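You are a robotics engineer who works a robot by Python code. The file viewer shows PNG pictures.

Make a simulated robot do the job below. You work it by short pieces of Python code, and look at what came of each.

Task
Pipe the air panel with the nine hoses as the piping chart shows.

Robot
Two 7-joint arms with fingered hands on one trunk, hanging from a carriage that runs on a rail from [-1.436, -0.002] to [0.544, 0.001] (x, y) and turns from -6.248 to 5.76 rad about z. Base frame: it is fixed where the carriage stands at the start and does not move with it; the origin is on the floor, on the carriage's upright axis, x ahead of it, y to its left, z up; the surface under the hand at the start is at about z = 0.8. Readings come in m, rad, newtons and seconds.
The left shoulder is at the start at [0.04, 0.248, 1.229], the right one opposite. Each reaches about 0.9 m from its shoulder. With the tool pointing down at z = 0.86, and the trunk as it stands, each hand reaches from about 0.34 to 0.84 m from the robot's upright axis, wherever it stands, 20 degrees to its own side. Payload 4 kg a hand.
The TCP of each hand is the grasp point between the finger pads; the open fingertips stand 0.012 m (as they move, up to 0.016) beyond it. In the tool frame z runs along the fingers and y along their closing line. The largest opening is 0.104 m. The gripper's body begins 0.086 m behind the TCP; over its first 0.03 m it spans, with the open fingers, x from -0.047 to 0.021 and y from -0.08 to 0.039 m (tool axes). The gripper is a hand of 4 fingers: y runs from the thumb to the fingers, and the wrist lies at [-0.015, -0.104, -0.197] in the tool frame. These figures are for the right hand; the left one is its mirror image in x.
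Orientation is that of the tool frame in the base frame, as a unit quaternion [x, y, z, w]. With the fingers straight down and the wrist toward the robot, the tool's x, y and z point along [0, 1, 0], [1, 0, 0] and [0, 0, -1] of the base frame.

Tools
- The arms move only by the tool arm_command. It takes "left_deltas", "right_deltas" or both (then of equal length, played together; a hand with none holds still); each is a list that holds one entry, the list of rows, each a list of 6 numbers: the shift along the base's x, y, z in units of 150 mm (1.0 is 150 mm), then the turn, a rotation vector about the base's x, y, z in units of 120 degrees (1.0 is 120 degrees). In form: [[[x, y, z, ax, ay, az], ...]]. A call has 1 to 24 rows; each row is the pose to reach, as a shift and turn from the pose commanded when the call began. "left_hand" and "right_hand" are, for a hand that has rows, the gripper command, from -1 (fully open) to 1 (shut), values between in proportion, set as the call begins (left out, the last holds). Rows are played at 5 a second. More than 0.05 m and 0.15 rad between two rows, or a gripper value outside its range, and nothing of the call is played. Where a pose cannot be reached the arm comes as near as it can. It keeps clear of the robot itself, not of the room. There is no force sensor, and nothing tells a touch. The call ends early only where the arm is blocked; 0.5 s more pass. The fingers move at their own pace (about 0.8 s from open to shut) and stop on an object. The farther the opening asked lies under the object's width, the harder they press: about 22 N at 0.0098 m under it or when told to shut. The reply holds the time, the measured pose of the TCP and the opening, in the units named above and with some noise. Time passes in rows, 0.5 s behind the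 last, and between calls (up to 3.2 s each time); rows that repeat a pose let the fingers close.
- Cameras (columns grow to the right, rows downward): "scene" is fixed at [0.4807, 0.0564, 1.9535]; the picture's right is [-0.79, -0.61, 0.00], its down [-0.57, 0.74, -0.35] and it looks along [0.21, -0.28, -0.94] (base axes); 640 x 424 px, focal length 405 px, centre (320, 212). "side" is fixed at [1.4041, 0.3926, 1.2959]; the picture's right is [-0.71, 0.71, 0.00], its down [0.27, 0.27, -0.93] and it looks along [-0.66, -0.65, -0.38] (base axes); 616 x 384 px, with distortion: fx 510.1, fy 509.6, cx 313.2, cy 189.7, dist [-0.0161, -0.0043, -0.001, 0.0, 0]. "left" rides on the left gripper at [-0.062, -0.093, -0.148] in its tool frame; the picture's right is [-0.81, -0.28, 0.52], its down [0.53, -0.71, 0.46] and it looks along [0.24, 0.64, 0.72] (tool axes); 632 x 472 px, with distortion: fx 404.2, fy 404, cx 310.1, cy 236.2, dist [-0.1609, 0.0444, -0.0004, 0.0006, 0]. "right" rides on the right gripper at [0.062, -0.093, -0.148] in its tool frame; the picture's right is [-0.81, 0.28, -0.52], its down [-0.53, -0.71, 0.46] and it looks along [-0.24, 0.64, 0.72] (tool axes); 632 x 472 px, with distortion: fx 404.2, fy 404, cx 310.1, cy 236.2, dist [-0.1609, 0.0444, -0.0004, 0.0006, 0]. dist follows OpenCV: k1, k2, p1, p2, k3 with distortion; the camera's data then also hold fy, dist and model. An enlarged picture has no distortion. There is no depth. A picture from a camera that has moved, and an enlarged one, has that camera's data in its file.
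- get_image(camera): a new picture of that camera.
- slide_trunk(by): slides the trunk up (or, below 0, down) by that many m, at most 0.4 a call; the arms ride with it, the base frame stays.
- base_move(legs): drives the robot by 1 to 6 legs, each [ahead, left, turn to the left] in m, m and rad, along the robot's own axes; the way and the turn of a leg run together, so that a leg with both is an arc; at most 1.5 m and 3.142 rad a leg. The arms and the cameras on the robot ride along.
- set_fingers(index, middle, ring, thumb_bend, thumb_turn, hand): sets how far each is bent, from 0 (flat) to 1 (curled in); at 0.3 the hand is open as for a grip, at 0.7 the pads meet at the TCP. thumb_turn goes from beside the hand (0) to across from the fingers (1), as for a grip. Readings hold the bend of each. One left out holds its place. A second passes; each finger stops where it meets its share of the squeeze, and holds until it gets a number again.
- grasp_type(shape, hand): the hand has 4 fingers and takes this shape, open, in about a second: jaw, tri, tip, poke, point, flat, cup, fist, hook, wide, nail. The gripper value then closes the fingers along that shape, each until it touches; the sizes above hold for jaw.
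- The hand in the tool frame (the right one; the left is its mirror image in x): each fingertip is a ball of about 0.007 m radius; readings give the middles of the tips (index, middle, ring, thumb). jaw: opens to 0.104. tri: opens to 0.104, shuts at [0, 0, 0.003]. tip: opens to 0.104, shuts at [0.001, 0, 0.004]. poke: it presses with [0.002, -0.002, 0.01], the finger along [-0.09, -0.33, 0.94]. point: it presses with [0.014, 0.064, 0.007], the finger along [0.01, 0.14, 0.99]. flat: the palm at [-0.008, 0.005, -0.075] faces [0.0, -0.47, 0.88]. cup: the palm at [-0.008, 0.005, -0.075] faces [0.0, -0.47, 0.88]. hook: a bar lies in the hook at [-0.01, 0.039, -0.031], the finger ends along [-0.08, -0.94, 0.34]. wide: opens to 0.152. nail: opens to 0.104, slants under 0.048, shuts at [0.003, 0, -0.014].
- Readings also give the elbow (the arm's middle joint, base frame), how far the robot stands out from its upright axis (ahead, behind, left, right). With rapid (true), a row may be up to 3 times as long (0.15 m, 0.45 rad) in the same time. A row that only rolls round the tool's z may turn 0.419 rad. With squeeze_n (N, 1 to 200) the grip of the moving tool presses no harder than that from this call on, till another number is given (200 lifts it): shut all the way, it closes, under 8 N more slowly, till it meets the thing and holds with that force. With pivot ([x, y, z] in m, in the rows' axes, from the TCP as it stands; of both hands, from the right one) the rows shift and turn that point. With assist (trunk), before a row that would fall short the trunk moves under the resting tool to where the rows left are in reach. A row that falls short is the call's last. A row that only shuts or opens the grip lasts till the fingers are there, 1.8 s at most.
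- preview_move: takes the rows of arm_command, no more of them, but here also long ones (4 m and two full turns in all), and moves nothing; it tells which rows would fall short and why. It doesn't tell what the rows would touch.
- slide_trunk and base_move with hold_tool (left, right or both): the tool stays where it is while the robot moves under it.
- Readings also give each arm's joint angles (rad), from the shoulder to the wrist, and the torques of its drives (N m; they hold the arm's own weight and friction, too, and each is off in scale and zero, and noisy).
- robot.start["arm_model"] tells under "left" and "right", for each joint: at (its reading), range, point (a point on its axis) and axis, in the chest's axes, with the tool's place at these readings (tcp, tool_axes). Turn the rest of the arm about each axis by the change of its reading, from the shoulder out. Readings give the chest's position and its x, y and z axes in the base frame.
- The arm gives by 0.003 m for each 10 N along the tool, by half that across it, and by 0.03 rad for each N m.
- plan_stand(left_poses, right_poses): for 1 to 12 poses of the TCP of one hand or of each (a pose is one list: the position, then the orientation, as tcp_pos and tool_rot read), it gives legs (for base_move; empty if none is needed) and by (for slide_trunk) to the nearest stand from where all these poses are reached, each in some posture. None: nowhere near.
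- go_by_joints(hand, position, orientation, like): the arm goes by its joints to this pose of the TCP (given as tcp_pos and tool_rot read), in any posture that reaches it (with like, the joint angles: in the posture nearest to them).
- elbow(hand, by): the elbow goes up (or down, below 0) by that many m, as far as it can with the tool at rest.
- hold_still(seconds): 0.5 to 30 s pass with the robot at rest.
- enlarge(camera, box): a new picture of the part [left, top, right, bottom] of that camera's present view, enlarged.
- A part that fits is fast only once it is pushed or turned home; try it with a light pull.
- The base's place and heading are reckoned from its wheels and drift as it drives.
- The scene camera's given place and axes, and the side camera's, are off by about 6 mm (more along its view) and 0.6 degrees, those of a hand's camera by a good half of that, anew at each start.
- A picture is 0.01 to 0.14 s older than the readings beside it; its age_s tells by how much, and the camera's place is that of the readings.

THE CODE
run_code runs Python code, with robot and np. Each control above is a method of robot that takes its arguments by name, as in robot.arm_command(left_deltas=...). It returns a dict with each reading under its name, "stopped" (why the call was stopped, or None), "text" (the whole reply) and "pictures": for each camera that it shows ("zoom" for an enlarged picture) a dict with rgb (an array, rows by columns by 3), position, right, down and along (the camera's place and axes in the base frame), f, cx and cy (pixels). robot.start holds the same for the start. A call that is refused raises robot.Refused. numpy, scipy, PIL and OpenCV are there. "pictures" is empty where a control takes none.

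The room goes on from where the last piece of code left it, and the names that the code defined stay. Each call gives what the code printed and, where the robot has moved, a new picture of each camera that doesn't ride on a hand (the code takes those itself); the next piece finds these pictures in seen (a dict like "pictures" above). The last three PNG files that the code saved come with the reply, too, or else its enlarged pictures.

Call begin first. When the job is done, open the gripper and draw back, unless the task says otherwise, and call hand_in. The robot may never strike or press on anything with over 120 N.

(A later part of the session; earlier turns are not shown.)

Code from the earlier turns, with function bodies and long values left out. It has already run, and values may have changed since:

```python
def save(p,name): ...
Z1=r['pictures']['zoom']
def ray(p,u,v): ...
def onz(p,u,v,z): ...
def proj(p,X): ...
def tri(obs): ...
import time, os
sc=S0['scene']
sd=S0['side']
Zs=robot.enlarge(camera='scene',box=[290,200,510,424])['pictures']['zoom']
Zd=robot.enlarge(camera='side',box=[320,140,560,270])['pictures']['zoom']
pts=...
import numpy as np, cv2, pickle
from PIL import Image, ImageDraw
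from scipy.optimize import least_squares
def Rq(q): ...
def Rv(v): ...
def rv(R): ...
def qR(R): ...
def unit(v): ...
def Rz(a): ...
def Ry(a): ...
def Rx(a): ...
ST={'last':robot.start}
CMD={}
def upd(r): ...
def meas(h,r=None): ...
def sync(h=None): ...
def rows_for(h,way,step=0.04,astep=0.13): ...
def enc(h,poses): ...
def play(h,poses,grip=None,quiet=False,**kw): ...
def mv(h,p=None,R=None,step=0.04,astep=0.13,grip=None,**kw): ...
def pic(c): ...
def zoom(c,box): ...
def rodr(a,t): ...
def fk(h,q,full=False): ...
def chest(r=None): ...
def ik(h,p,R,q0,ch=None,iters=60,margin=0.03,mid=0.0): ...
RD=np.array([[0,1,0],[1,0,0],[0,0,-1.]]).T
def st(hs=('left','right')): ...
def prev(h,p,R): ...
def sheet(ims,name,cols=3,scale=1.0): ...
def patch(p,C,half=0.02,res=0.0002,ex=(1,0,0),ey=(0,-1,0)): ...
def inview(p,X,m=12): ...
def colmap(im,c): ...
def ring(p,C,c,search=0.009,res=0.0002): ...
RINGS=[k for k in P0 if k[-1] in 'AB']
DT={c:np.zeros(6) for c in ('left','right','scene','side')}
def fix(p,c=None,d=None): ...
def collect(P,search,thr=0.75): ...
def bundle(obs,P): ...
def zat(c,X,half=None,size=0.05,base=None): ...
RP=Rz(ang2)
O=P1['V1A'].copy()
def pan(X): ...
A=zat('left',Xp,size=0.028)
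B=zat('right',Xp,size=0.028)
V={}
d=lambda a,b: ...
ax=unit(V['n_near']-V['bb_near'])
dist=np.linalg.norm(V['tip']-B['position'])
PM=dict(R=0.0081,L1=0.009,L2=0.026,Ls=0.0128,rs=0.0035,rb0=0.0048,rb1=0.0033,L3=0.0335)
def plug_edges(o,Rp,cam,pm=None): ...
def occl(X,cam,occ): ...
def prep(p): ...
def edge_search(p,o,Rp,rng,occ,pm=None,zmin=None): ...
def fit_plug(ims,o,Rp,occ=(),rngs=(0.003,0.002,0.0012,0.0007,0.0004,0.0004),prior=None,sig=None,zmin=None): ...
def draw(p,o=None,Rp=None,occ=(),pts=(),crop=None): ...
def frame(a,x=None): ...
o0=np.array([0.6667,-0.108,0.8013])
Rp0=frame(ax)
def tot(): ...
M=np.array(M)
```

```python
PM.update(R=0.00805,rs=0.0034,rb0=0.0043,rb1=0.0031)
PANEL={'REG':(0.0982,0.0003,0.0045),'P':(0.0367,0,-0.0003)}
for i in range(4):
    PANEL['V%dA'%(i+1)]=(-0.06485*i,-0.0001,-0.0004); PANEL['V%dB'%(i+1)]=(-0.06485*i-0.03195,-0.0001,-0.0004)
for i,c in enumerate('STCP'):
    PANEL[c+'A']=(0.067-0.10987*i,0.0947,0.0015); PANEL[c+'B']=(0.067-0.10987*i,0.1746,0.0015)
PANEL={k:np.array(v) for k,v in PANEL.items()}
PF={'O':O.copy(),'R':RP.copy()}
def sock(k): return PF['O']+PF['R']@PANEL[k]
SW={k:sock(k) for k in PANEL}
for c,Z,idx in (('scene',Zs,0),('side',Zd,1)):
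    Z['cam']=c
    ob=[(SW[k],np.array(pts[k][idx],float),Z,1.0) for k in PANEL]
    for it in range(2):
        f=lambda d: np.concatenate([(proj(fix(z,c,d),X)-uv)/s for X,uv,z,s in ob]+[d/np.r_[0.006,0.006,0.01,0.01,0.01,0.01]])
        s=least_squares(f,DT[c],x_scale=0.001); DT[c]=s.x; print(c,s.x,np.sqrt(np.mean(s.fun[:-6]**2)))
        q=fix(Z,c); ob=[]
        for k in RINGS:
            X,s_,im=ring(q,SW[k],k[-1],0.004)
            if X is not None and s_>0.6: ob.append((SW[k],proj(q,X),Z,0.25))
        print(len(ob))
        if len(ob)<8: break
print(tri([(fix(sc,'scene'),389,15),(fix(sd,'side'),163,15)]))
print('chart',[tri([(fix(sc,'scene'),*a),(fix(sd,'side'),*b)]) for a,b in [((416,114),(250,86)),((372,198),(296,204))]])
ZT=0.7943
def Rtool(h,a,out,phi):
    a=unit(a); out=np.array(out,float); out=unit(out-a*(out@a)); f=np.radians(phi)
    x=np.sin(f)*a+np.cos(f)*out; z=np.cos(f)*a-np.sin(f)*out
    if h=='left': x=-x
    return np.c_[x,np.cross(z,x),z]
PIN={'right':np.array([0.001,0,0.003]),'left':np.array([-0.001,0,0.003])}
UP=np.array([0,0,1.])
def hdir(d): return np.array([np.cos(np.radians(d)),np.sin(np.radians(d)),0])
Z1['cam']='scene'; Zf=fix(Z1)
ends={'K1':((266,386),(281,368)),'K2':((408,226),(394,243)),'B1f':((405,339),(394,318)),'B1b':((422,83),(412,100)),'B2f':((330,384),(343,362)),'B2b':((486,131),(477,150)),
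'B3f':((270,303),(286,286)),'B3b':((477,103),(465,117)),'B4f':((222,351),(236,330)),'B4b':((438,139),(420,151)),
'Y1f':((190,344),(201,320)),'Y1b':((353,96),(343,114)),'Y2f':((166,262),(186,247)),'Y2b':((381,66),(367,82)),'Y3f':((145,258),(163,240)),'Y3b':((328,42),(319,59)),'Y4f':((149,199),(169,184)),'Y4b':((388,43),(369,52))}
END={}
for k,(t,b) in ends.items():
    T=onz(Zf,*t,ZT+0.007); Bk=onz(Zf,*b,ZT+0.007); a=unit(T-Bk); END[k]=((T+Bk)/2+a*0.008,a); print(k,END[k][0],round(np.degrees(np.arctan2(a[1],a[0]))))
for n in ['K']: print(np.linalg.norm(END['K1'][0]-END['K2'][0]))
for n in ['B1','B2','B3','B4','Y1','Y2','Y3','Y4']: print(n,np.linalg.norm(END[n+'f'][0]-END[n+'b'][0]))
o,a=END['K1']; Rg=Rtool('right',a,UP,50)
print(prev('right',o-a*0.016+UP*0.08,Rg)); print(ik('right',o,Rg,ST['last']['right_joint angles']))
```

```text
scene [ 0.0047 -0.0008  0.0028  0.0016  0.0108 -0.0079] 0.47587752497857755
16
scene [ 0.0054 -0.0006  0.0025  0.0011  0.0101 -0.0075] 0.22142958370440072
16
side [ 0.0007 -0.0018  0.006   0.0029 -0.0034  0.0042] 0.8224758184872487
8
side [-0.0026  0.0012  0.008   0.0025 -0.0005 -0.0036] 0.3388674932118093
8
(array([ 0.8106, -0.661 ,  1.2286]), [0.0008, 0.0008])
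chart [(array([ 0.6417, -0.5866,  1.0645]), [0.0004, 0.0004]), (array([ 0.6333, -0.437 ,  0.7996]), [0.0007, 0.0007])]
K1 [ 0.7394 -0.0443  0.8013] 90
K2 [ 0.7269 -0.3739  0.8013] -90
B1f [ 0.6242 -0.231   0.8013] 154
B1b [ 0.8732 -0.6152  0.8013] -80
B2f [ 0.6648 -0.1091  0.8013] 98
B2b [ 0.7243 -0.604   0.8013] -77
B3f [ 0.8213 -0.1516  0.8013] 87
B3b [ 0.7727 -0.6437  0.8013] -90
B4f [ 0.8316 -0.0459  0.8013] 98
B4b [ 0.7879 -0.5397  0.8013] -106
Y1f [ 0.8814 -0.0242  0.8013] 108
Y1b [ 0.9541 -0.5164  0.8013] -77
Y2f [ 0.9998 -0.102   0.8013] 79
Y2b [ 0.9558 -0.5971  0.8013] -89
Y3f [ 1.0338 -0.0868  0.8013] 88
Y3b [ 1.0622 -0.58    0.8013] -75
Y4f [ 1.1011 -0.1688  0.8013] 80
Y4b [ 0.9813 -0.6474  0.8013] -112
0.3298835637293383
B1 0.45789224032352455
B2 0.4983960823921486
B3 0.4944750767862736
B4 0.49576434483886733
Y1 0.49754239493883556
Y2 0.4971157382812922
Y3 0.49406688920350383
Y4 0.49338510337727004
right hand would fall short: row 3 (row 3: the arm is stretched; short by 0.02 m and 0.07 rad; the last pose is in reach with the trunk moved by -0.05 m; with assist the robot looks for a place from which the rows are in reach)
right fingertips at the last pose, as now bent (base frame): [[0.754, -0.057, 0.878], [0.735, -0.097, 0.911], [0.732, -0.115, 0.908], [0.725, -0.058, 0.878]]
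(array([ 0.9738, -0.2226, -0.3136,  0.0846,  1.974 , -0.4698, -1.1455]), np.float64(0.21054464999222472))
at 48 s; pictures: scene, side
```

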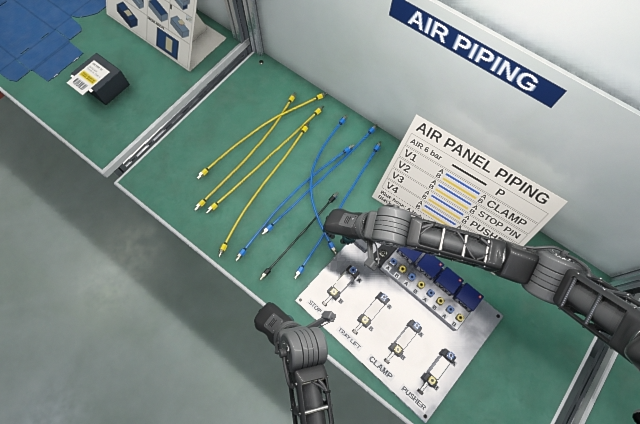

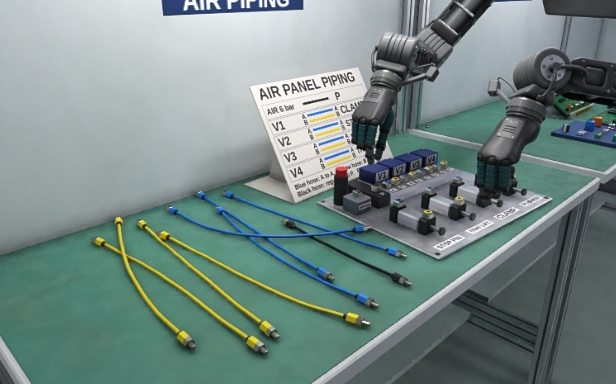

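```python
def settle(t=0.5): return upd(robot.hold_still(seconds=t))
def go(h,p,R=None,**kw):
    R=CMD[h][1] if R is None else R
    t=prev(h,np.array(p,float),R)
    if not t.startswith('every row'): print('NOT MOVED',t); return None
    return mv(h,p,R,**kw)
def base(dx=0,dth=0,**kw):
    x,y,th=ST['last']['robot x, y, heading']; legs=[]
    if abs(dx)>1e-4: legs.append([float(dx*np.cos(th)),float(-dx*np.sin(th)),0.0])
    if abs(dth)>1e-4: legs.append([0.0,0.0,float(np.radians(dth))])
    r=upd(robot.base_move(legs=legs,**kw)); settle(); sync()
    if r['stopped']: print('!! base',r['stopped'])
    return r
def trunk(by,**kw):
    r=upd(robot.slide_trunk(by=float(by),**kw)); settle(); sync()
    if r['stopped']: print('!! trunk',r['stopped'])
go('left',[0.50,0.2,1.05],Rz(-40)@RD); go('right',[0.58,-0.2,1.05],RD)
base(0.15); trunk(-0.06); st()
def opening(h,w): return float(np.clip(1-2*w/0.098,-1,1))
o,a=END['K1']; Rg=Rtool('right',a,UP,50)
go('right',o-a*0.016+UP*0.06-Rg@PIN['right'],Rg,grip=opening('right',0.035)); settle(); st()
p=pic('right'); save(p,'a.png')
print(ST['last']['right_fingertips'])
```

```text
left [0.6508, 0.2008, 0.9897] q [0.41, 0.88, -0.564, 2.012, 0.972, -1.136, 0.016] elb [0.3011, 0.4888, 1.1283] open 0.0157
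right [0.7303, -0.1998, 0.9905] q [0.443, 0.48, -0.471, 1.852, 0.314, -1.438, 0.546] elb [0.3371, -0.3833, 1.0637] open 0.0147
base [0.1505, 0.0031, 0.004] chest [0.1493, 0.0002, 1.3197] out [0.622, 0.094, 0.571, 0.464] t 54.5
left [0.6508, 0.2007, 0.9896] q [0.41, 0.88, -0.564, 2.012, 0.972, -1.136, 0.016] elb [0.3011, 0.4888, 1.1283] open 0.0157
right [0.7384, -0.0637, 0.8607] q [0.262, 0.246, -0.403, 1.454, 0.719, -0.761, 0.435] elb [0.2998, -0.3166, 1.0199] open 0.0357
base [0.1505, 0.0031, 0.004] chest [0.1493, 0.0001, 1.3197] out [0.638, 0.094, 0.571, 0.388] t 56.7
[[-0.0004, 0.0256, 0.0044], [-0.0097, -0.0051, -0.047], [-0.0243, -0.007, -0.0563], [0.0004, -0.0259, 0.0034]]
at 57 s; pictures: scene, side, a.png
```

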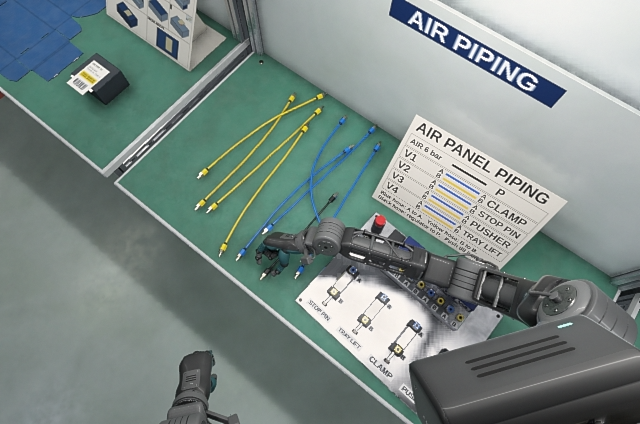

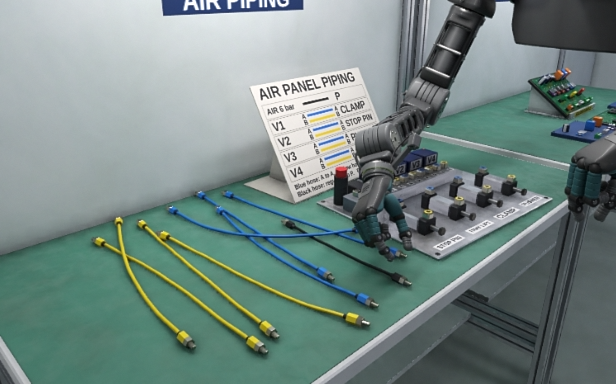

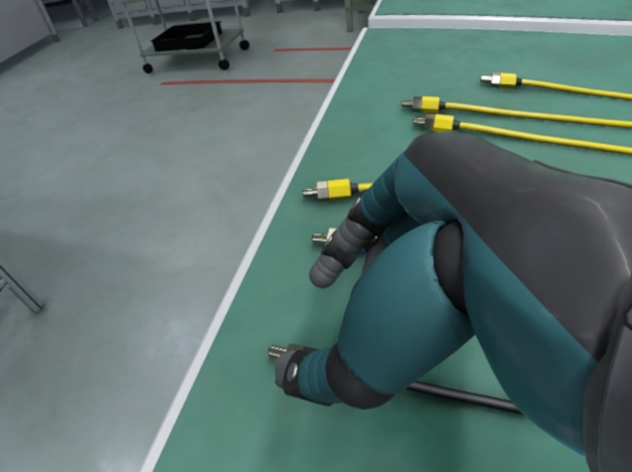

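```python
CAMT={}
for h in ('left','right'):
    p=fix(pic(h)); x,R=meas(h); CAMT[h]=(R.T@(p['position']-x),R.T@np.c_[p['right'],p['down'],p['along']]); print(CAMT[h])
def campose(h,target,az,el,dist,roll=0,px=None):
    # camera sits at azimuth az / elevation el from the target; roll 0 = tool z as near to straight down as can be
    d=hdir(az)*np.cos(np.radians(el))+UP*np.sin(np.radians(el)); c=np.array(target)+d*dist
    px=px or ((0.27,-0.1) if h=='left' else (-0.27,-0.1))
    v=CAMT[h][1]@unit([px[0],px[1],1]); z=np.array([0,0,1.]); e2=unit(z-v*(z@v)); Ft=np.c_[v,e2,np.cross(v,e2)]
    w=-d; f2=unit(-UP-w*(-UP@w)); f2=Rv(w*np.radians(roll))@f2; Fw=np.c_[w,f2,np.cross(w,f2)]
    R=Fw@Ft.T; return c-R@CAMT[h][0],R
def look_table(h,o,a,show='a.png',z=None):
    Z=zat(h,o-a*0.01,size=0.032); o=np.array(o); 
    if z is None: o[2]=ZT+0.007
    best=None
    for du in (0,-0.004,0.004):
        for dv in (0,-0.004,0.004):
            o1=o+a*du+np.cross(UP,a)*dv
            r=fit_plug([Z],o1,frame(a),prior=(o,frame(a)),sig=[0.01,0.01,0.0007 if z is None else z,0.05,0.2,0.15])
            if best is None or r[2]>best[2]: best=r
        if best[2]>0.7: break
    Image.fromarray(draw(Z,best[0],best[1])).save(show); print('plug',best[0],'moved',(best[0]-o)*1000,'axis',best[1][:,2],'x',best[1][:,0],'score',round(best[2],2))
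    return best
o,a=END['K1']
go('right',o-a*0.06+UP*0.05-Rg@PIN['right'],Rg)
pl,Rl=campose('left',o,110,25,0.30,0); print(pl); go('left',pl,Rl); settle(); st()
ok,Rk,s=look_table('right',o,a)
look_table('left',o,a,'b.png')
save(pic('left'),'c.png')
```

```text
(array([-0.0627, -0.0938, -0.1475]), array([[-0.8098,  0.5341,  0.2428],
       [-0.2782, -0.7139,  0.6426],
       [ 0.5165,  0.4529,  0.7267]]))
(array([ 0.0622, -0.0931, -0.1447]), array([[-0.8113, -0.5299, -0.2468],
       [ 0.2739, -0.7176,  0.6404],
       [-0.5164,  0.452 ,  0.7273]]))
[0.7599 0.095  0.8381]
left [0.7591, 0.0942, 0.8383] q [0.55, 0.325, -0.565, 0.974, 1.71, -0.918, -1.471] elb [0.3746, 0.3365, 1.0649] open 0.0157
right [0.737, -0.1076, 0.8504] q [0.246, 0.321, -0.374, 1.436, 0.85, -0.744, 0.339] elb [0.2934, -0.3405, 1.0248] open 0.0357
base [0.1505, 0.0031, 0.004] chest [0.1493, 0.0001, 1.3197] out [0.653, 0.094, 0.412, 0.413] t 59.8
plug [ 0.7406 -0.0407  0.8011] moved [ 1.1255  3.571  -0.162 ] axis [0.0224 0.9996 0.0197] x [-0.9997  0.0223  0.0052] score 0.78
plug [ 0.7416 -0.0463  0.8021] moved [ 2.1333 -2.0142  0.7933] axis [ 0.0453  0.9989 -0.0119] x [-0.9989  0.0452 -0.0096] score 0.71
at 60 s; pictures: scene, side, a.png, b.png, c.png
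```

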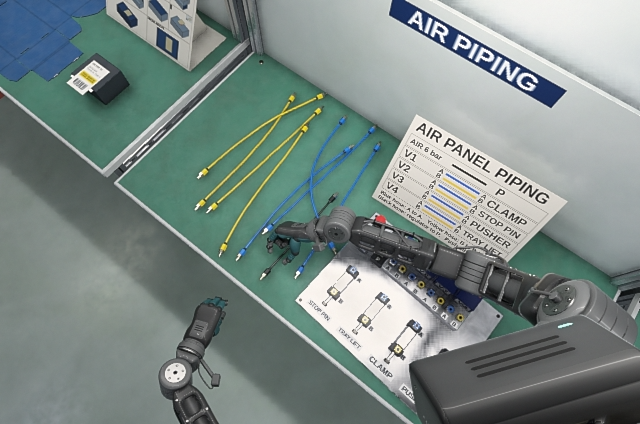

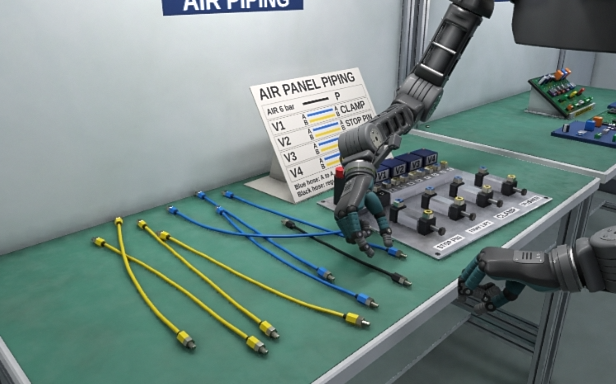

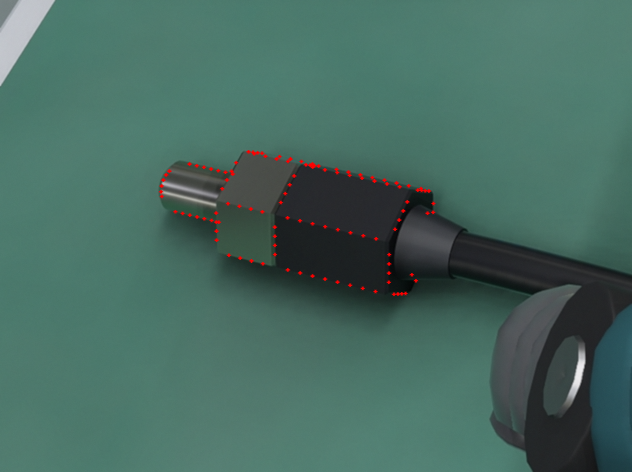

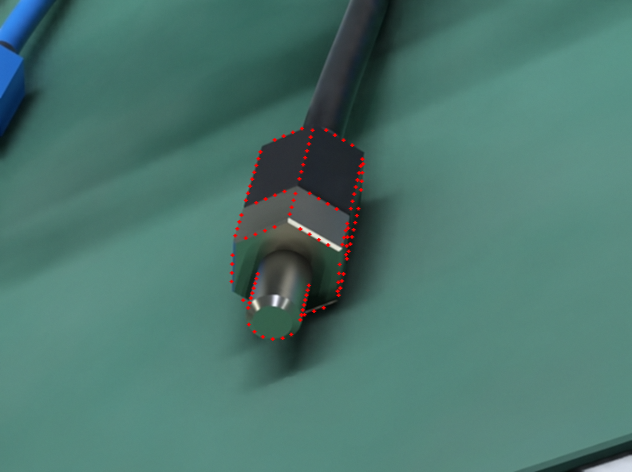

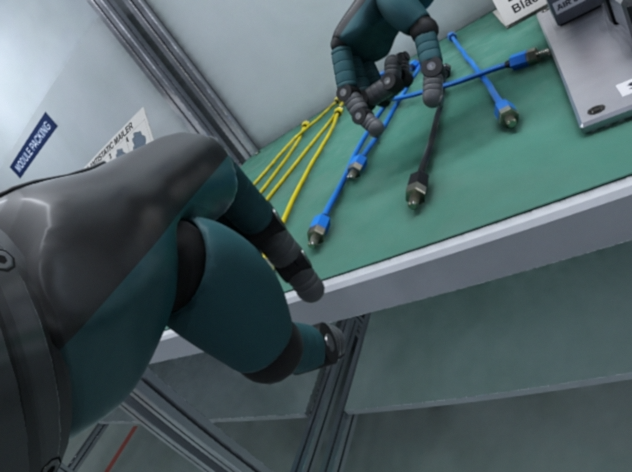

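```python
settle(1.0)
Zr=zat('right',ok-Rk[:,2]*0.01,size=0.032); Zl=zat('left',ok-Rk[:,2]*0.01,size=0.032)
fr=fit_plug([Zr],ok,Rk,sig=[0.02]*3+[0.2]*3); fl=fit_plug([Zl],np.array([0.7416,-0.0463,0.8021]),Rk,sig=[0.02]*3+[0.2]*3)
print(fr[0],fr[2],fl[0],fl[2])
print(tri([(Zr,*proj(Zr,fr[0])),(Zl,*proj(Zl,fl[0]))]))
Zsd=zat('side',ok,size=0.032); Zsc=zat('scene',ok,size=0.032)
f3=fit_plug([Zsd],ok,Rk,rngs=(0.005,0.003,0.002,0.0012,0.001,0.001)); f4=fit_plug([Zsc],ok,Rk,rngs=(0.005,0.003,0.002,0.0012,0.001,0.001))
print(f3[0],f3[2],f4[0],f4[2])
print(tri([(Zsd,*proj(Zsd,f3[0])),(Zsc,*proj(Zsc,f4[0]))]))
sheet([draw(Zsd,*f3[:2]),draw(Zsc,*f4[:2])],'a.png',2)
```

```text
[ 0.7406 -0.0407  0.8011] 0.789033828459354 [ 0.7411 -0.045   0.8027] 0.7173337209748806
(array([ 0.7396, -0.0421,  0.8039]), [0.0004, 0.0004])
[ 0.7405 -0.0437  0.8025] 0.40352414630396516 [ 0.7394 -0.0437  0.803 ] 0.5923378382602984
(array([ 0.7398, -0.044 ,  0.802 ]), [0.0002, 0.0002])
at 61 s; pictures: scene, side, a.png
```

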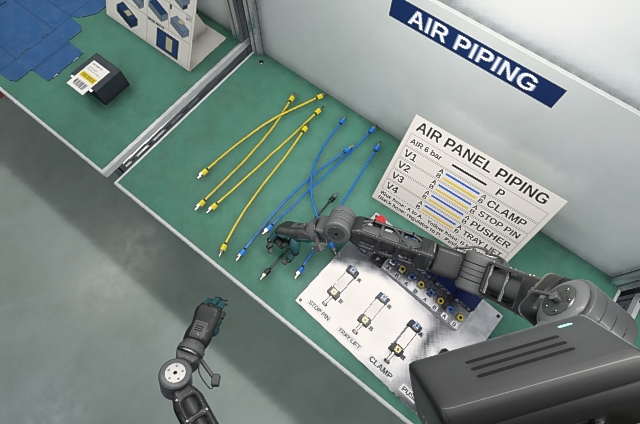

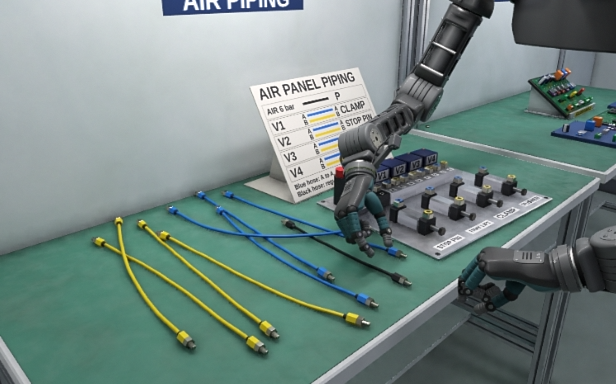

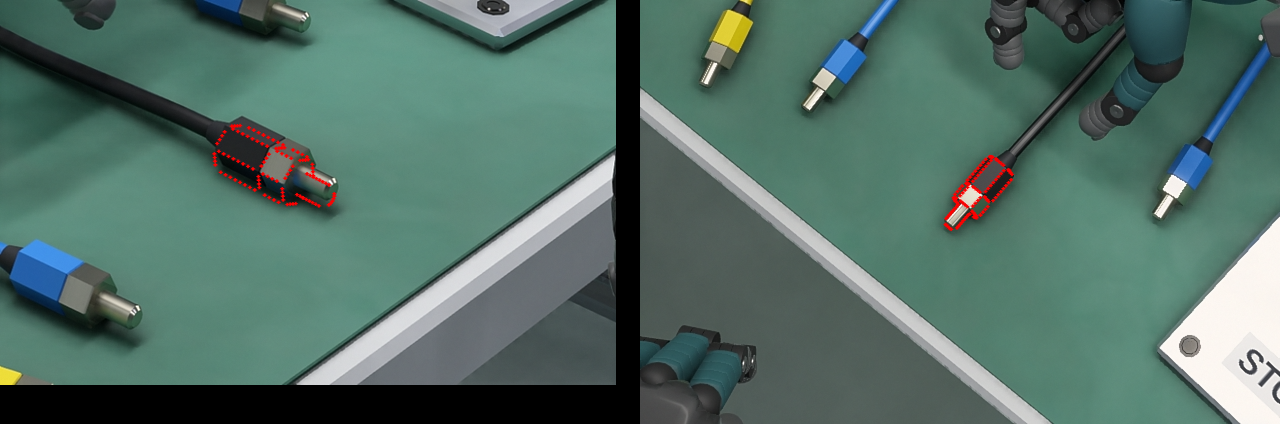

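```python
ok=np.array([0.7396,-0.0421,0.8037]); a=unit([0.033,1,0]); Rg=Rtool('right',a,UP,50); ZT=0.7967
def mvx(h,p,R=None,n=2,tol=0.0003,**kw):
    # move, then trim until the measured pose is the wanted one
    p=np.array(p,float); R=CMD[h][1] if R is None else R
    r=mv(h,p,R,**kw)
    if r['bad']: return r
    for i in range(n):
        settle(); x,Q=meas(h); e=p-x; ea=rv(R@Q.T)
        if np.linalg.norm(e)<tol and np.linalg.norm(ea)<0.006: break
        r=mv(h,CMD[h][0]+e,Rv(ea)@CMD[h][1])
    else: settle()
    return r
g=ok-a*0.016-Rg@PIN['right']
mvx('right',g+UP*0.02,Rg); print(meas('right')[0]-g)
mv('right',CMD['right'][0]-UP*0.017,step=0.006); settle(); print(meas('right')[0]-g); st(['right'])
Z=zat('left',ok-a*0.016,size=0.04); save(Z,'a.png')
Z=zat('side',ok-a*0.016+UP*0.02,size=0.05); save(Z,'b.png')
save(zat('right',ok-a*0.016,size=0.04),'c.png')
```

```text
[ 0.0015 -0.0002  0.0211]
[ 0.0016 -0.0014  0.0067]
right [0.7406, -0.0622, 0.8121] q [0.272, 0.204, -0.417, 1.293, 0.742, -0.642, 0.365] elb [0.2984, -0.3035, 1.0191] open 0.0364
base [0.1505, 0.0031, 0.004] chest [0.1494, -0.0, 1.3197] out [0.654, 0.094, 0.412, 0.374] t 65.8
at 66 s; pictures: scene, side, a.png, b.png, c.png
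```

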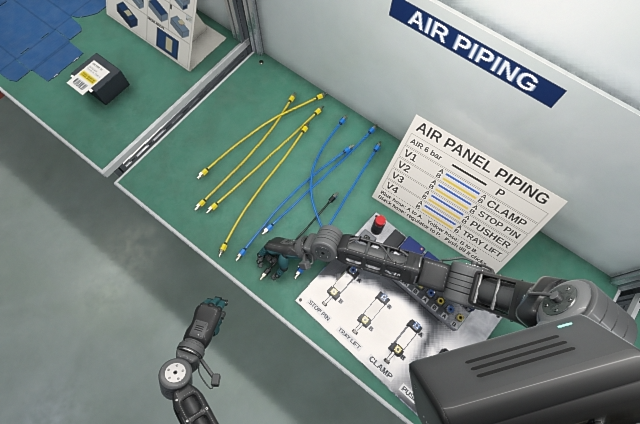

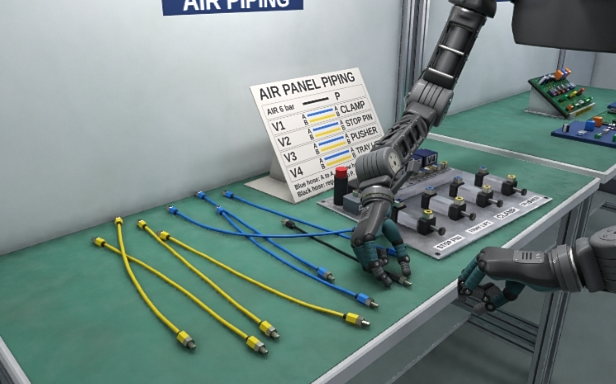

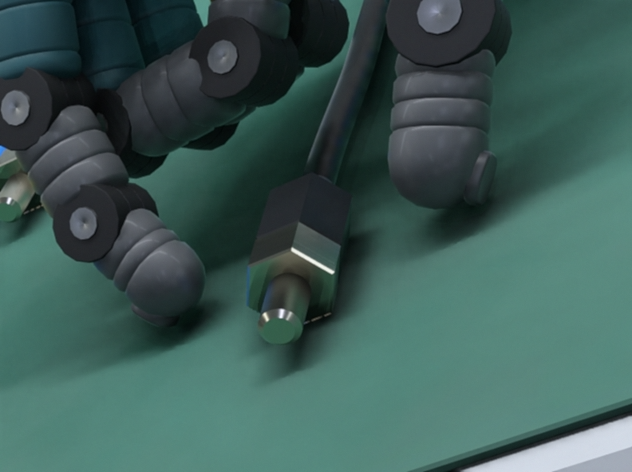

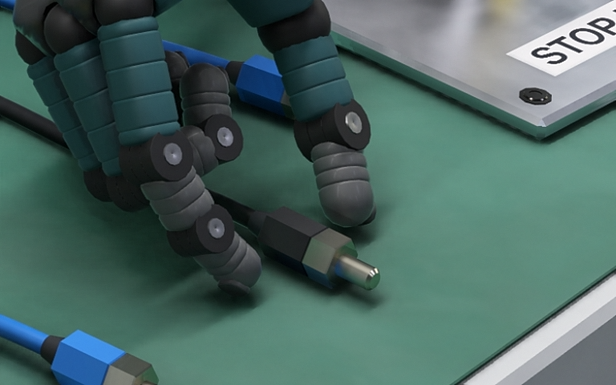

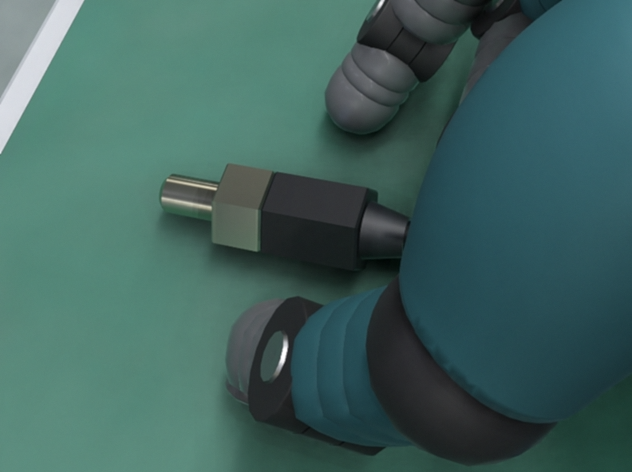

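```python
for i in range(4):
    mv('right',CMD['right'][0]-UP*0.0015); settle(); r=ST['last']
    print((CMD['right'][0]-g)*1000,(meas('right')[0]-g)*1000,rv(meas('right')[1]@Rg.T)*1000,r['right_fingertips'][0],r['right_fingertips'][3],r['right_joint torques'])
Z=zat('left',ok-a*0.016,size=0.04); save(Z,'a.png')
Z=zat('side',ok-a*0.016+UP*0.02,size=0.05); save(Z,'b.png')
```

```text
[ 2.9668 -0.3685  3.9107] [ 3.2166 -1.5158  6.9447] [-2.7031  3.6784 -1.7942] [-0.0004, 0.0256, 0.0044] [0.0013, -0.0265, 0.003] [9.67, 0.49, 1.8, 5.87, -0.28, 0.1, -0.19]
[ 2.9668 -0.3685  2.4107] [ 6.0166 -1.8158  5.6447] [ 0.4008  1.454  -4.0958] [0.0, 0.0265, 0.0037] [0.0012, -0.0256, 0.0031] [9.52, 0.25, 1.34, 5.02, -0.18, -0.19, -0.32]
[ 2.9668 -0.3685  0.9107] [ 6.0166 -0.9158  5.7447] [ 1.6311 -4.486  -0.2248] [0.001, 0.0205, 0.0034] [0.0022, -0.0224, 0.0022] [9.1, 0.68, 1.65, 4.19, -0.28, -0.49, -0.24]
[ 2.9668 -0.3685 -0.5893] [ 5.6166 -0.7158  4.6447] [ 1.6311 -4.486  -0.2248] [0.001, 0.0205, 0.0034] [0.0021, -0.0229, 0.0018] [7.92, 1.29, 1.36, 3.62, -0.44, -0.53, -0.28]
at 70 s; pictures: scene, side, a.png, b.png
```

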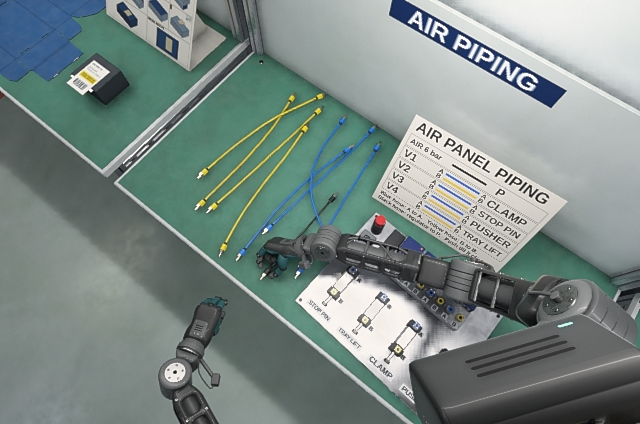

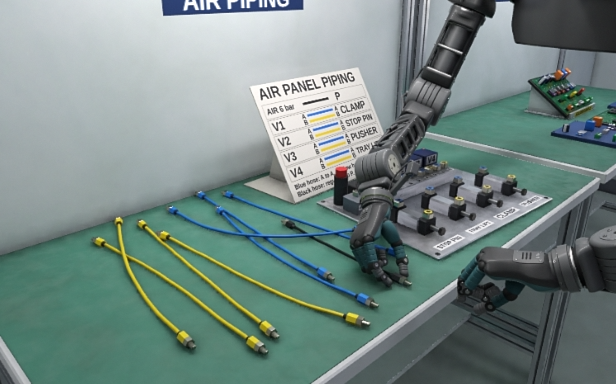

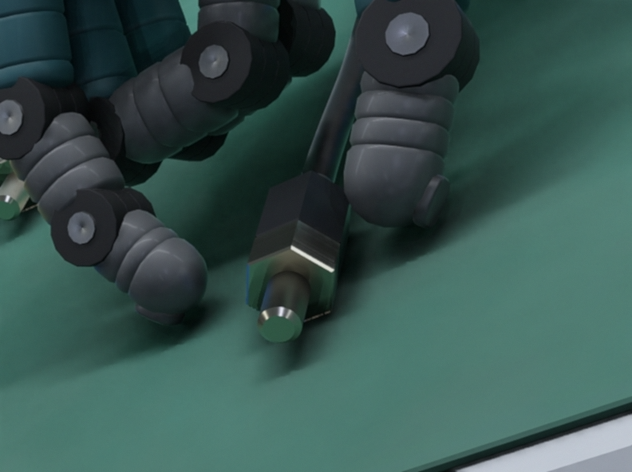

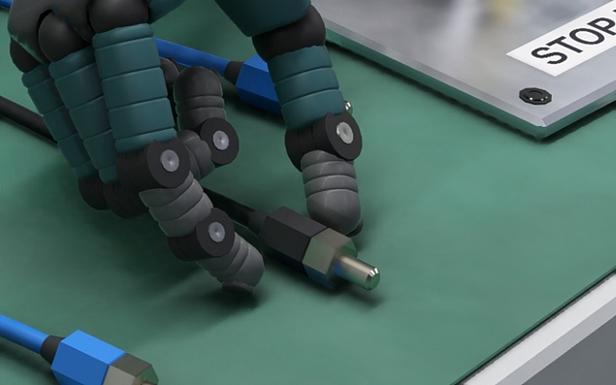

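```python
def tips(h):
    x,R=meas(h); return x+np.array(ST['last'][h+'_fingertips'])@R.T
mv('right',g+np.array([0.001,0,0.009])); settle(1.0); print((meas('right')[0]-g)*1000); T=tips('right'); print(T)
def circ(p,im,C,r,col=(255,255,0)):
    u,v=proj(p,C); cv2.circle(im,(int(u*16),int(v*16)),int(16*r*p['f']/((C-p['position'])@p['along'])),col,1,cv2.LINE_AA,4)
ims=[]
for c in ('left','right','side'):
    Z=zat(c,ok-a*0.016,size=0.035); im=draw(Z,ok,frame(a))
    for C in T: circ(Z,im,C,0.007)
    Image.fromarray(im).save({'left':'a','right':'b','side':'c'}[c]+'.png')
```

```text
[ 0.2166 -0.1158  7.1447]
[[ 0.7648 -0.0595  0.8089]
 [ 0.734  -0.0978  0.8439]
 [ 0.7306 -0.1159  0.8389]
 [ 0.7135 -0.0587  0.8109]]
at 73 s; pictures: scene, side, a.png, b.png, c.png
```

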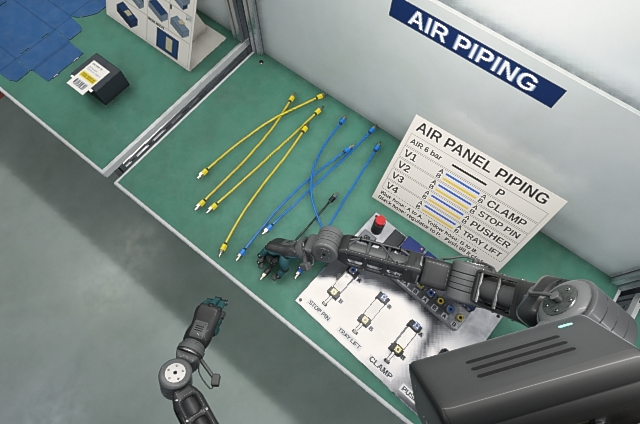

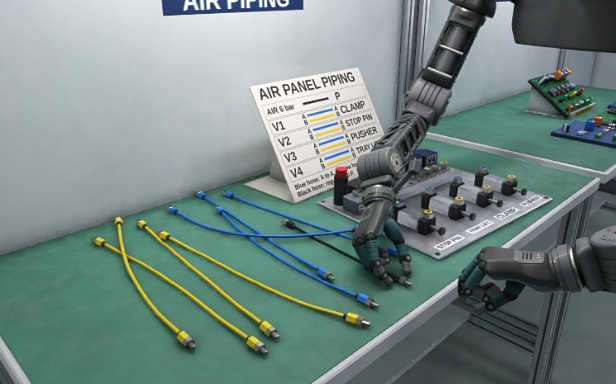

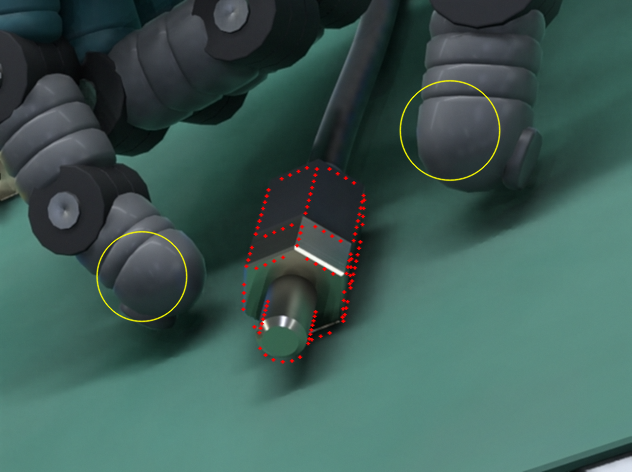

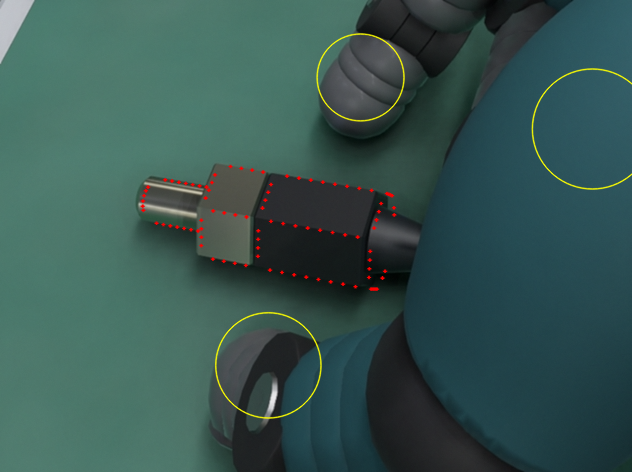

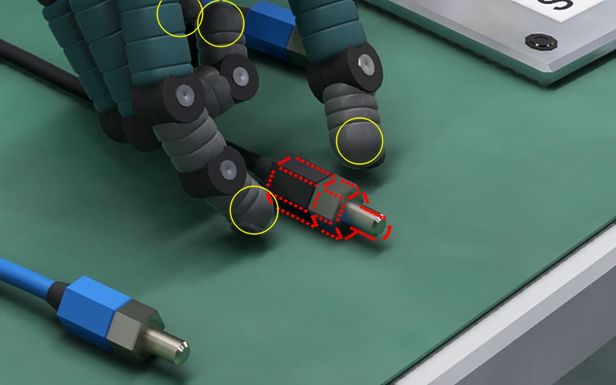

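```python
PIN['right']=np.array([0.001,-0.003,0.0035])
Rg2=Rv(-a*np.radians(4))@Rg; print('y axis',Rg2[:,1])
g=ok-a*0.016-Rg2@PIN['right']+UP*0.0035
mv('right',g+UP*0.004,Rg2,grip=opening('right',0.026)); settle(); print((meas('right')[0]-g)*1000)
mv('right',g+UP*0.000,Rg2); settle(); print((meas('right')[0]-g)*1000,ST['last']['right_fingertips'])
Z0=zat('left',ok-a*0.016,size=0.03)
mv('right',grip=1.0); settle(); r=ST['last']; print((meas('right')[0]-g)*1000,r['right_opening'],r['right_fingertips'],r['right_bend'])
Z=zat('left',ok-a*0.016,size=0.03); sheet([Z0,Z],'a.png',2)
save(zat('right',ok-a*0.016,size=0.035),'c.png')
```

```text
y axis [ 0.997  -0.0329  0.0698]
[-1.2218 -1.8005  3.4573]
[-0.0218 -1.3005  4.1573] [[0.0001, 0.0215, 0.004], [-0.0071, -0.0044, -0.0483], [-0.025, -0.0066, -0.0552], [0.0019, -0.024, 0.0036]]
[1.1782 0.1995 1.9573] 0.0088 [[0.0012, 0.0083, 0.0027], [-0.0082, -0.0033, -0.0566], [-0.0254, -0.0062, -0.0654], [0.0028, -0.0129, 0.0018]] [0.7, 1.0, 1.0, 0.65, 1.0]
at 77 s; pictures: scene, side, a.png, c.png
```

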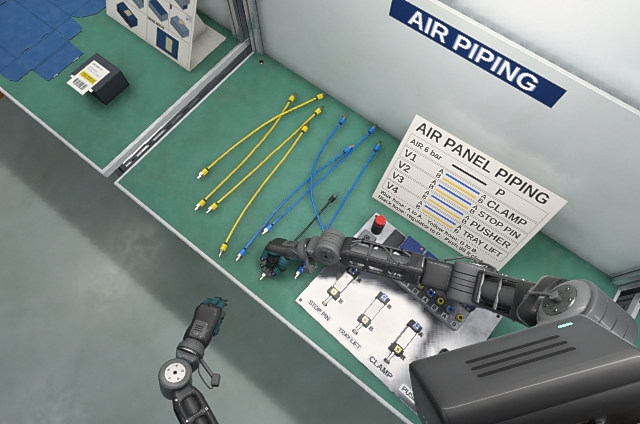

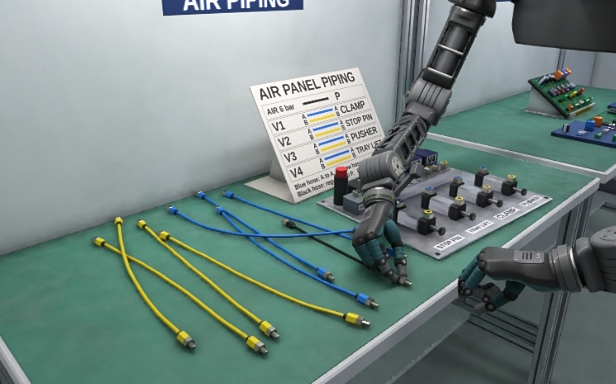

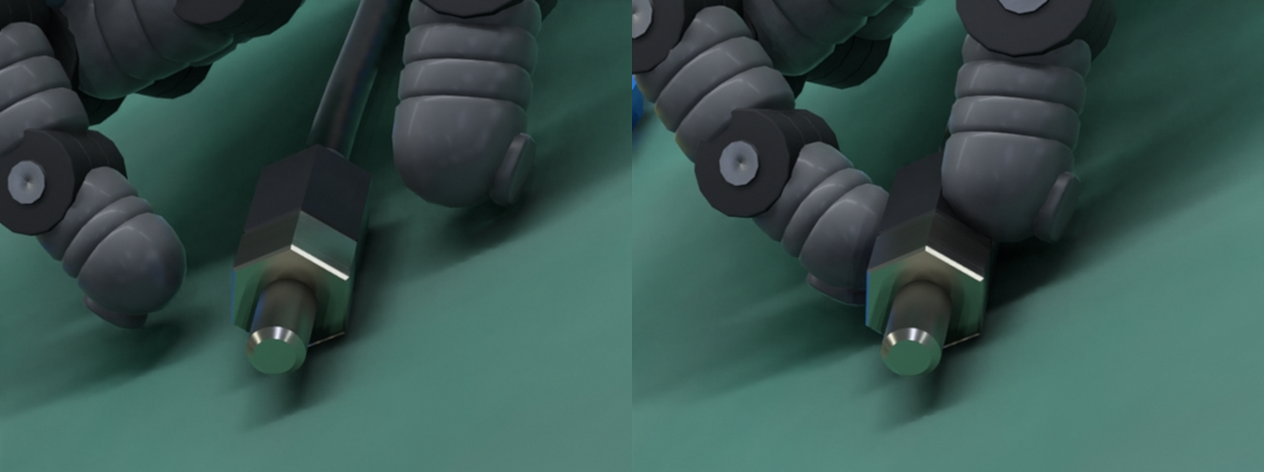

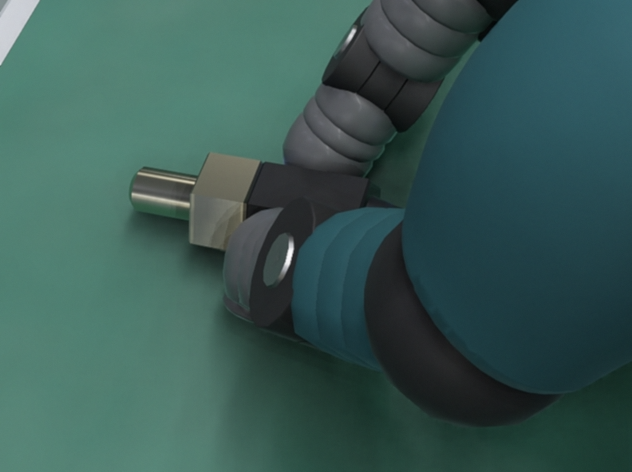

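```python
mv('right',grip=opening('right',0.026)); mv('right',CMD['right'][0]+UP*0.05); 
pl,Rl=campose('left',meas('right')[0]+np.array([0.01,-0.02,0.02]),70,10,0.33,0); print(pl); 
r=go('left',pl,Rl); settle(1.0); st()
x,R=meas('right'); c=x+R@np.array([-0.01,0.01,-0.03])
H1=zat('left',c,size=0.055); H2=zat('side',c,size=0.055); H3=zat('scene',c,size=0.06)
for Z,n in ((H1,'a'),(H2,'b'),(H3,'c')):
    im=Z['rgb'].astype(np.uint8).copy()
    for C in tips('right'): circ(Z,im,C,0.007)
    Image.fromarray(im).save(n+'.png')
print(ST['last']['right_fingertips'],ST['last']['right_bend'])
```

```text
[0.8658 0.0446 0.884 ]
NOT MOVED left hand would fall short: row 1, 2, 3 (row 1: the arm is stretched; short by 0.009 m and 0.052 rad; no clear posture reaches the last pose from here; with assist the robot looks for a place from which the rows are in reach)
left fingertips at the last pose, as now bent (base frame): [[0.861, 0.032, 0.89], [0.886, 0.074, 0.916], [0.903, 0.077, 0.92], [0.868, 0.054, 0.871]]
left [0.7588, 0.0921, 0.8385] q [0.55, 0.325, -0.565, 0.972, 1.71, -0.918, -1.473] elb [0.3761, 0.3368, 1.0666] open 0.0157
right [0.7388, -0.0616, 0.8553] q [0.234, 0.244, -0.415, 1.454, 0.681, -0.66, 0.445] elb [0.2904, -0.3152, 1.0189] open 0.0265
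base [0.1505, 0.0031, 0.004] chest [0.1505, -0.0004, 1.3195] out [0.653, 0.094, 0.412, 0.387] t 80.7
[[-0.0006, 0.0204, 0.0049], [-0.0079, -0.004, -0.0463], [-0.0243, -0.0074, -0.0548], [0.0004, -0.0221, 0.0035]] [0.58, 0.93, 0.95, 0.6, 1.0]
at 81 s; pictures: scene, side, a.png, b.png, c.png
```

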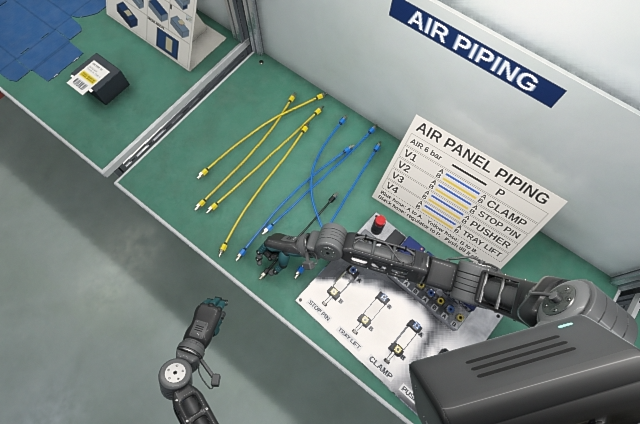

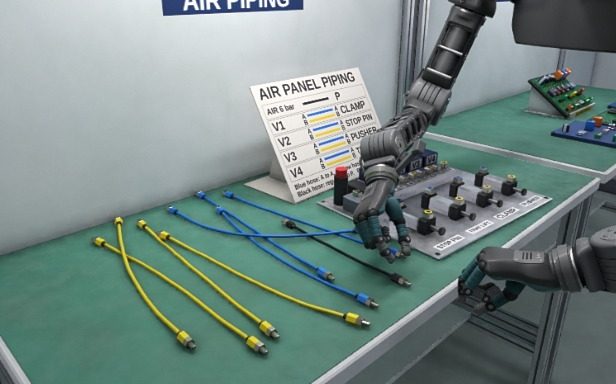

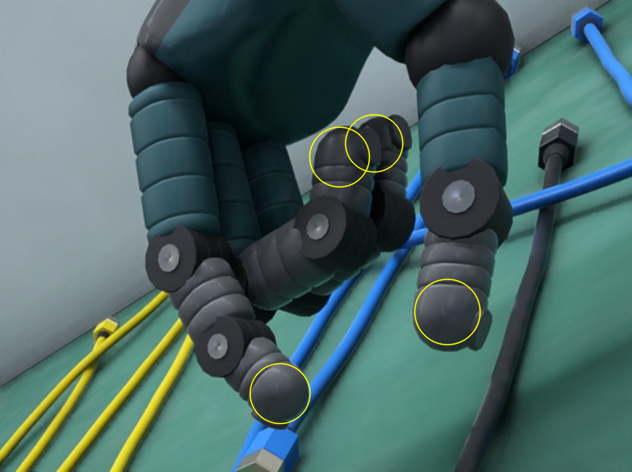

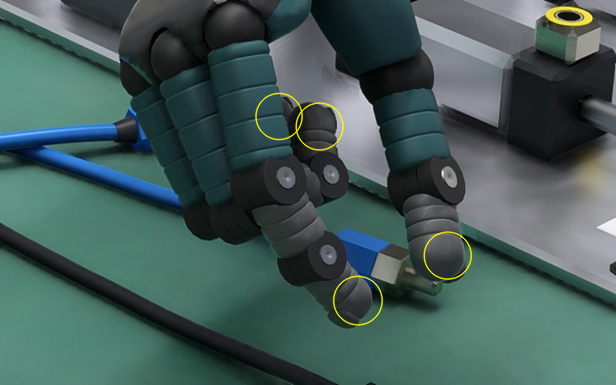

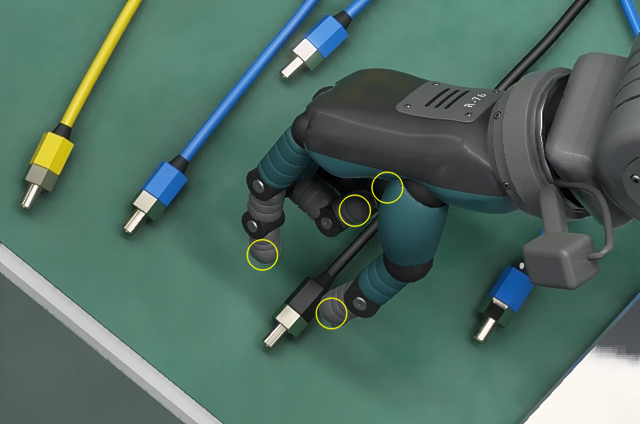

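```python
x,R=meas('right')
def tt(obs): X,e=tri(obs); return np.round((X-x)@R*1000,1),round((X[2]-x[2])*1000,1),e
print('idx PIP cap',tt([(H1,168,257),(H2,286,177),(H3,257,187)]))
print('idx DIP cap',tt([(H1,217,346),(H2,329,256),(H3,252,226)]))
print('mid DIP cap',tt([(H1,317,228),(H2,331,175),(H3,327,222)]))
print('thumb IP cap',tt([(H1,458,198),(H2,450,178),(H3,360,303)]))
print('idx tip',tt([(H1,280,393),(H2,348,302),(H3,264,252)]))
print('thumb tip',tt([(H1,448,316),(H2,436,256),(H3,331,314)]))
print('idx MCP',tt([(H1,158,72),(H2,236,28)]))
print('thumb MP',tt([(H1,460,40),(H2,393,62),(H3,406,262)]))
print('ring PIP',tt([(H1,297,290),(H2,208,215)]))
print('mid PIP',tt([(H1,250,275),(H2,240,215)]))
for k in range(2):
    r=upd(robot.set_fingers(hand='right',middle=1.0,ring=1.0)) if k else ST['last']
    print(r['right_fingertips'],r['right_bend'])
settle()
H4=zat('side',c,size=0.055); H5=zat('left',c,size=0.055); sheet([H4,H5],'a.png',2)
```

```text
idx PIP cap (array([  9.1,  36.3, -34.5]), np.float64(34.8), [0.0003, 0.0002, 0.0003])
idx DIP cap (array([ 5.3, 30.2, -9.9]), np.float64(13.1), [0.0005, 0.0003, 0.0005])
mid DIP cap (array([ -5.5,   3.7, -31.5]), np.float64(20.8), [0.0006, 0.0005, 0.0006])
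thumb IP cap (array([  5.2, -31.8, -17. ]), np.float64(14.1), [0.0004, 0.0005, 0.0005])
idx tip (array([-2.8, 21.1,  4.4]), np.float64(-3.7), [0.0004, 0.0006, 0.0007])
thumb tip (array([ -1.5, -21.4,   3.7]), np.float64(-5.2), [0.0001, 0.0018, 0.0017])
idx MCP (array([  8.8,  28.9, -79.8]), np.float64(68.7), [0.0, 0.0])
thumb MP (array([  0.7, -38.2, -53.4]), np.float64(38.5), [0.0013, 0.0027, 0.0021])
ring PIP (array([-36.7,  25.6, -35.1]), np.float64(5.1), [0.0005, 0.0005])
mid PIP (array([-18.8,  29.9, -33. ]), np.float64(15.2), [0.0021, 0.0021])
[[-0.0006, 0.0204, 0.0049], [-0.0079, -0.004, -0.0463], [-0.0243, -0.0074, -0.0548], [0.0004, -0.0221, 0.0035]] [0.58, 0.93, 0.95, 0.6, 1.0]
[[-0.0006, 0.0204, 0.0049], [-0.0087, -0.0068, -0.058], [-0.0253, -0.0103, -0.0629], [0.0004, -0.0221, 0.0035]] [0.59, 1.0, 1.0, 0.6, 1.0]
at 82 s; pictures: scene, side, a.png
```

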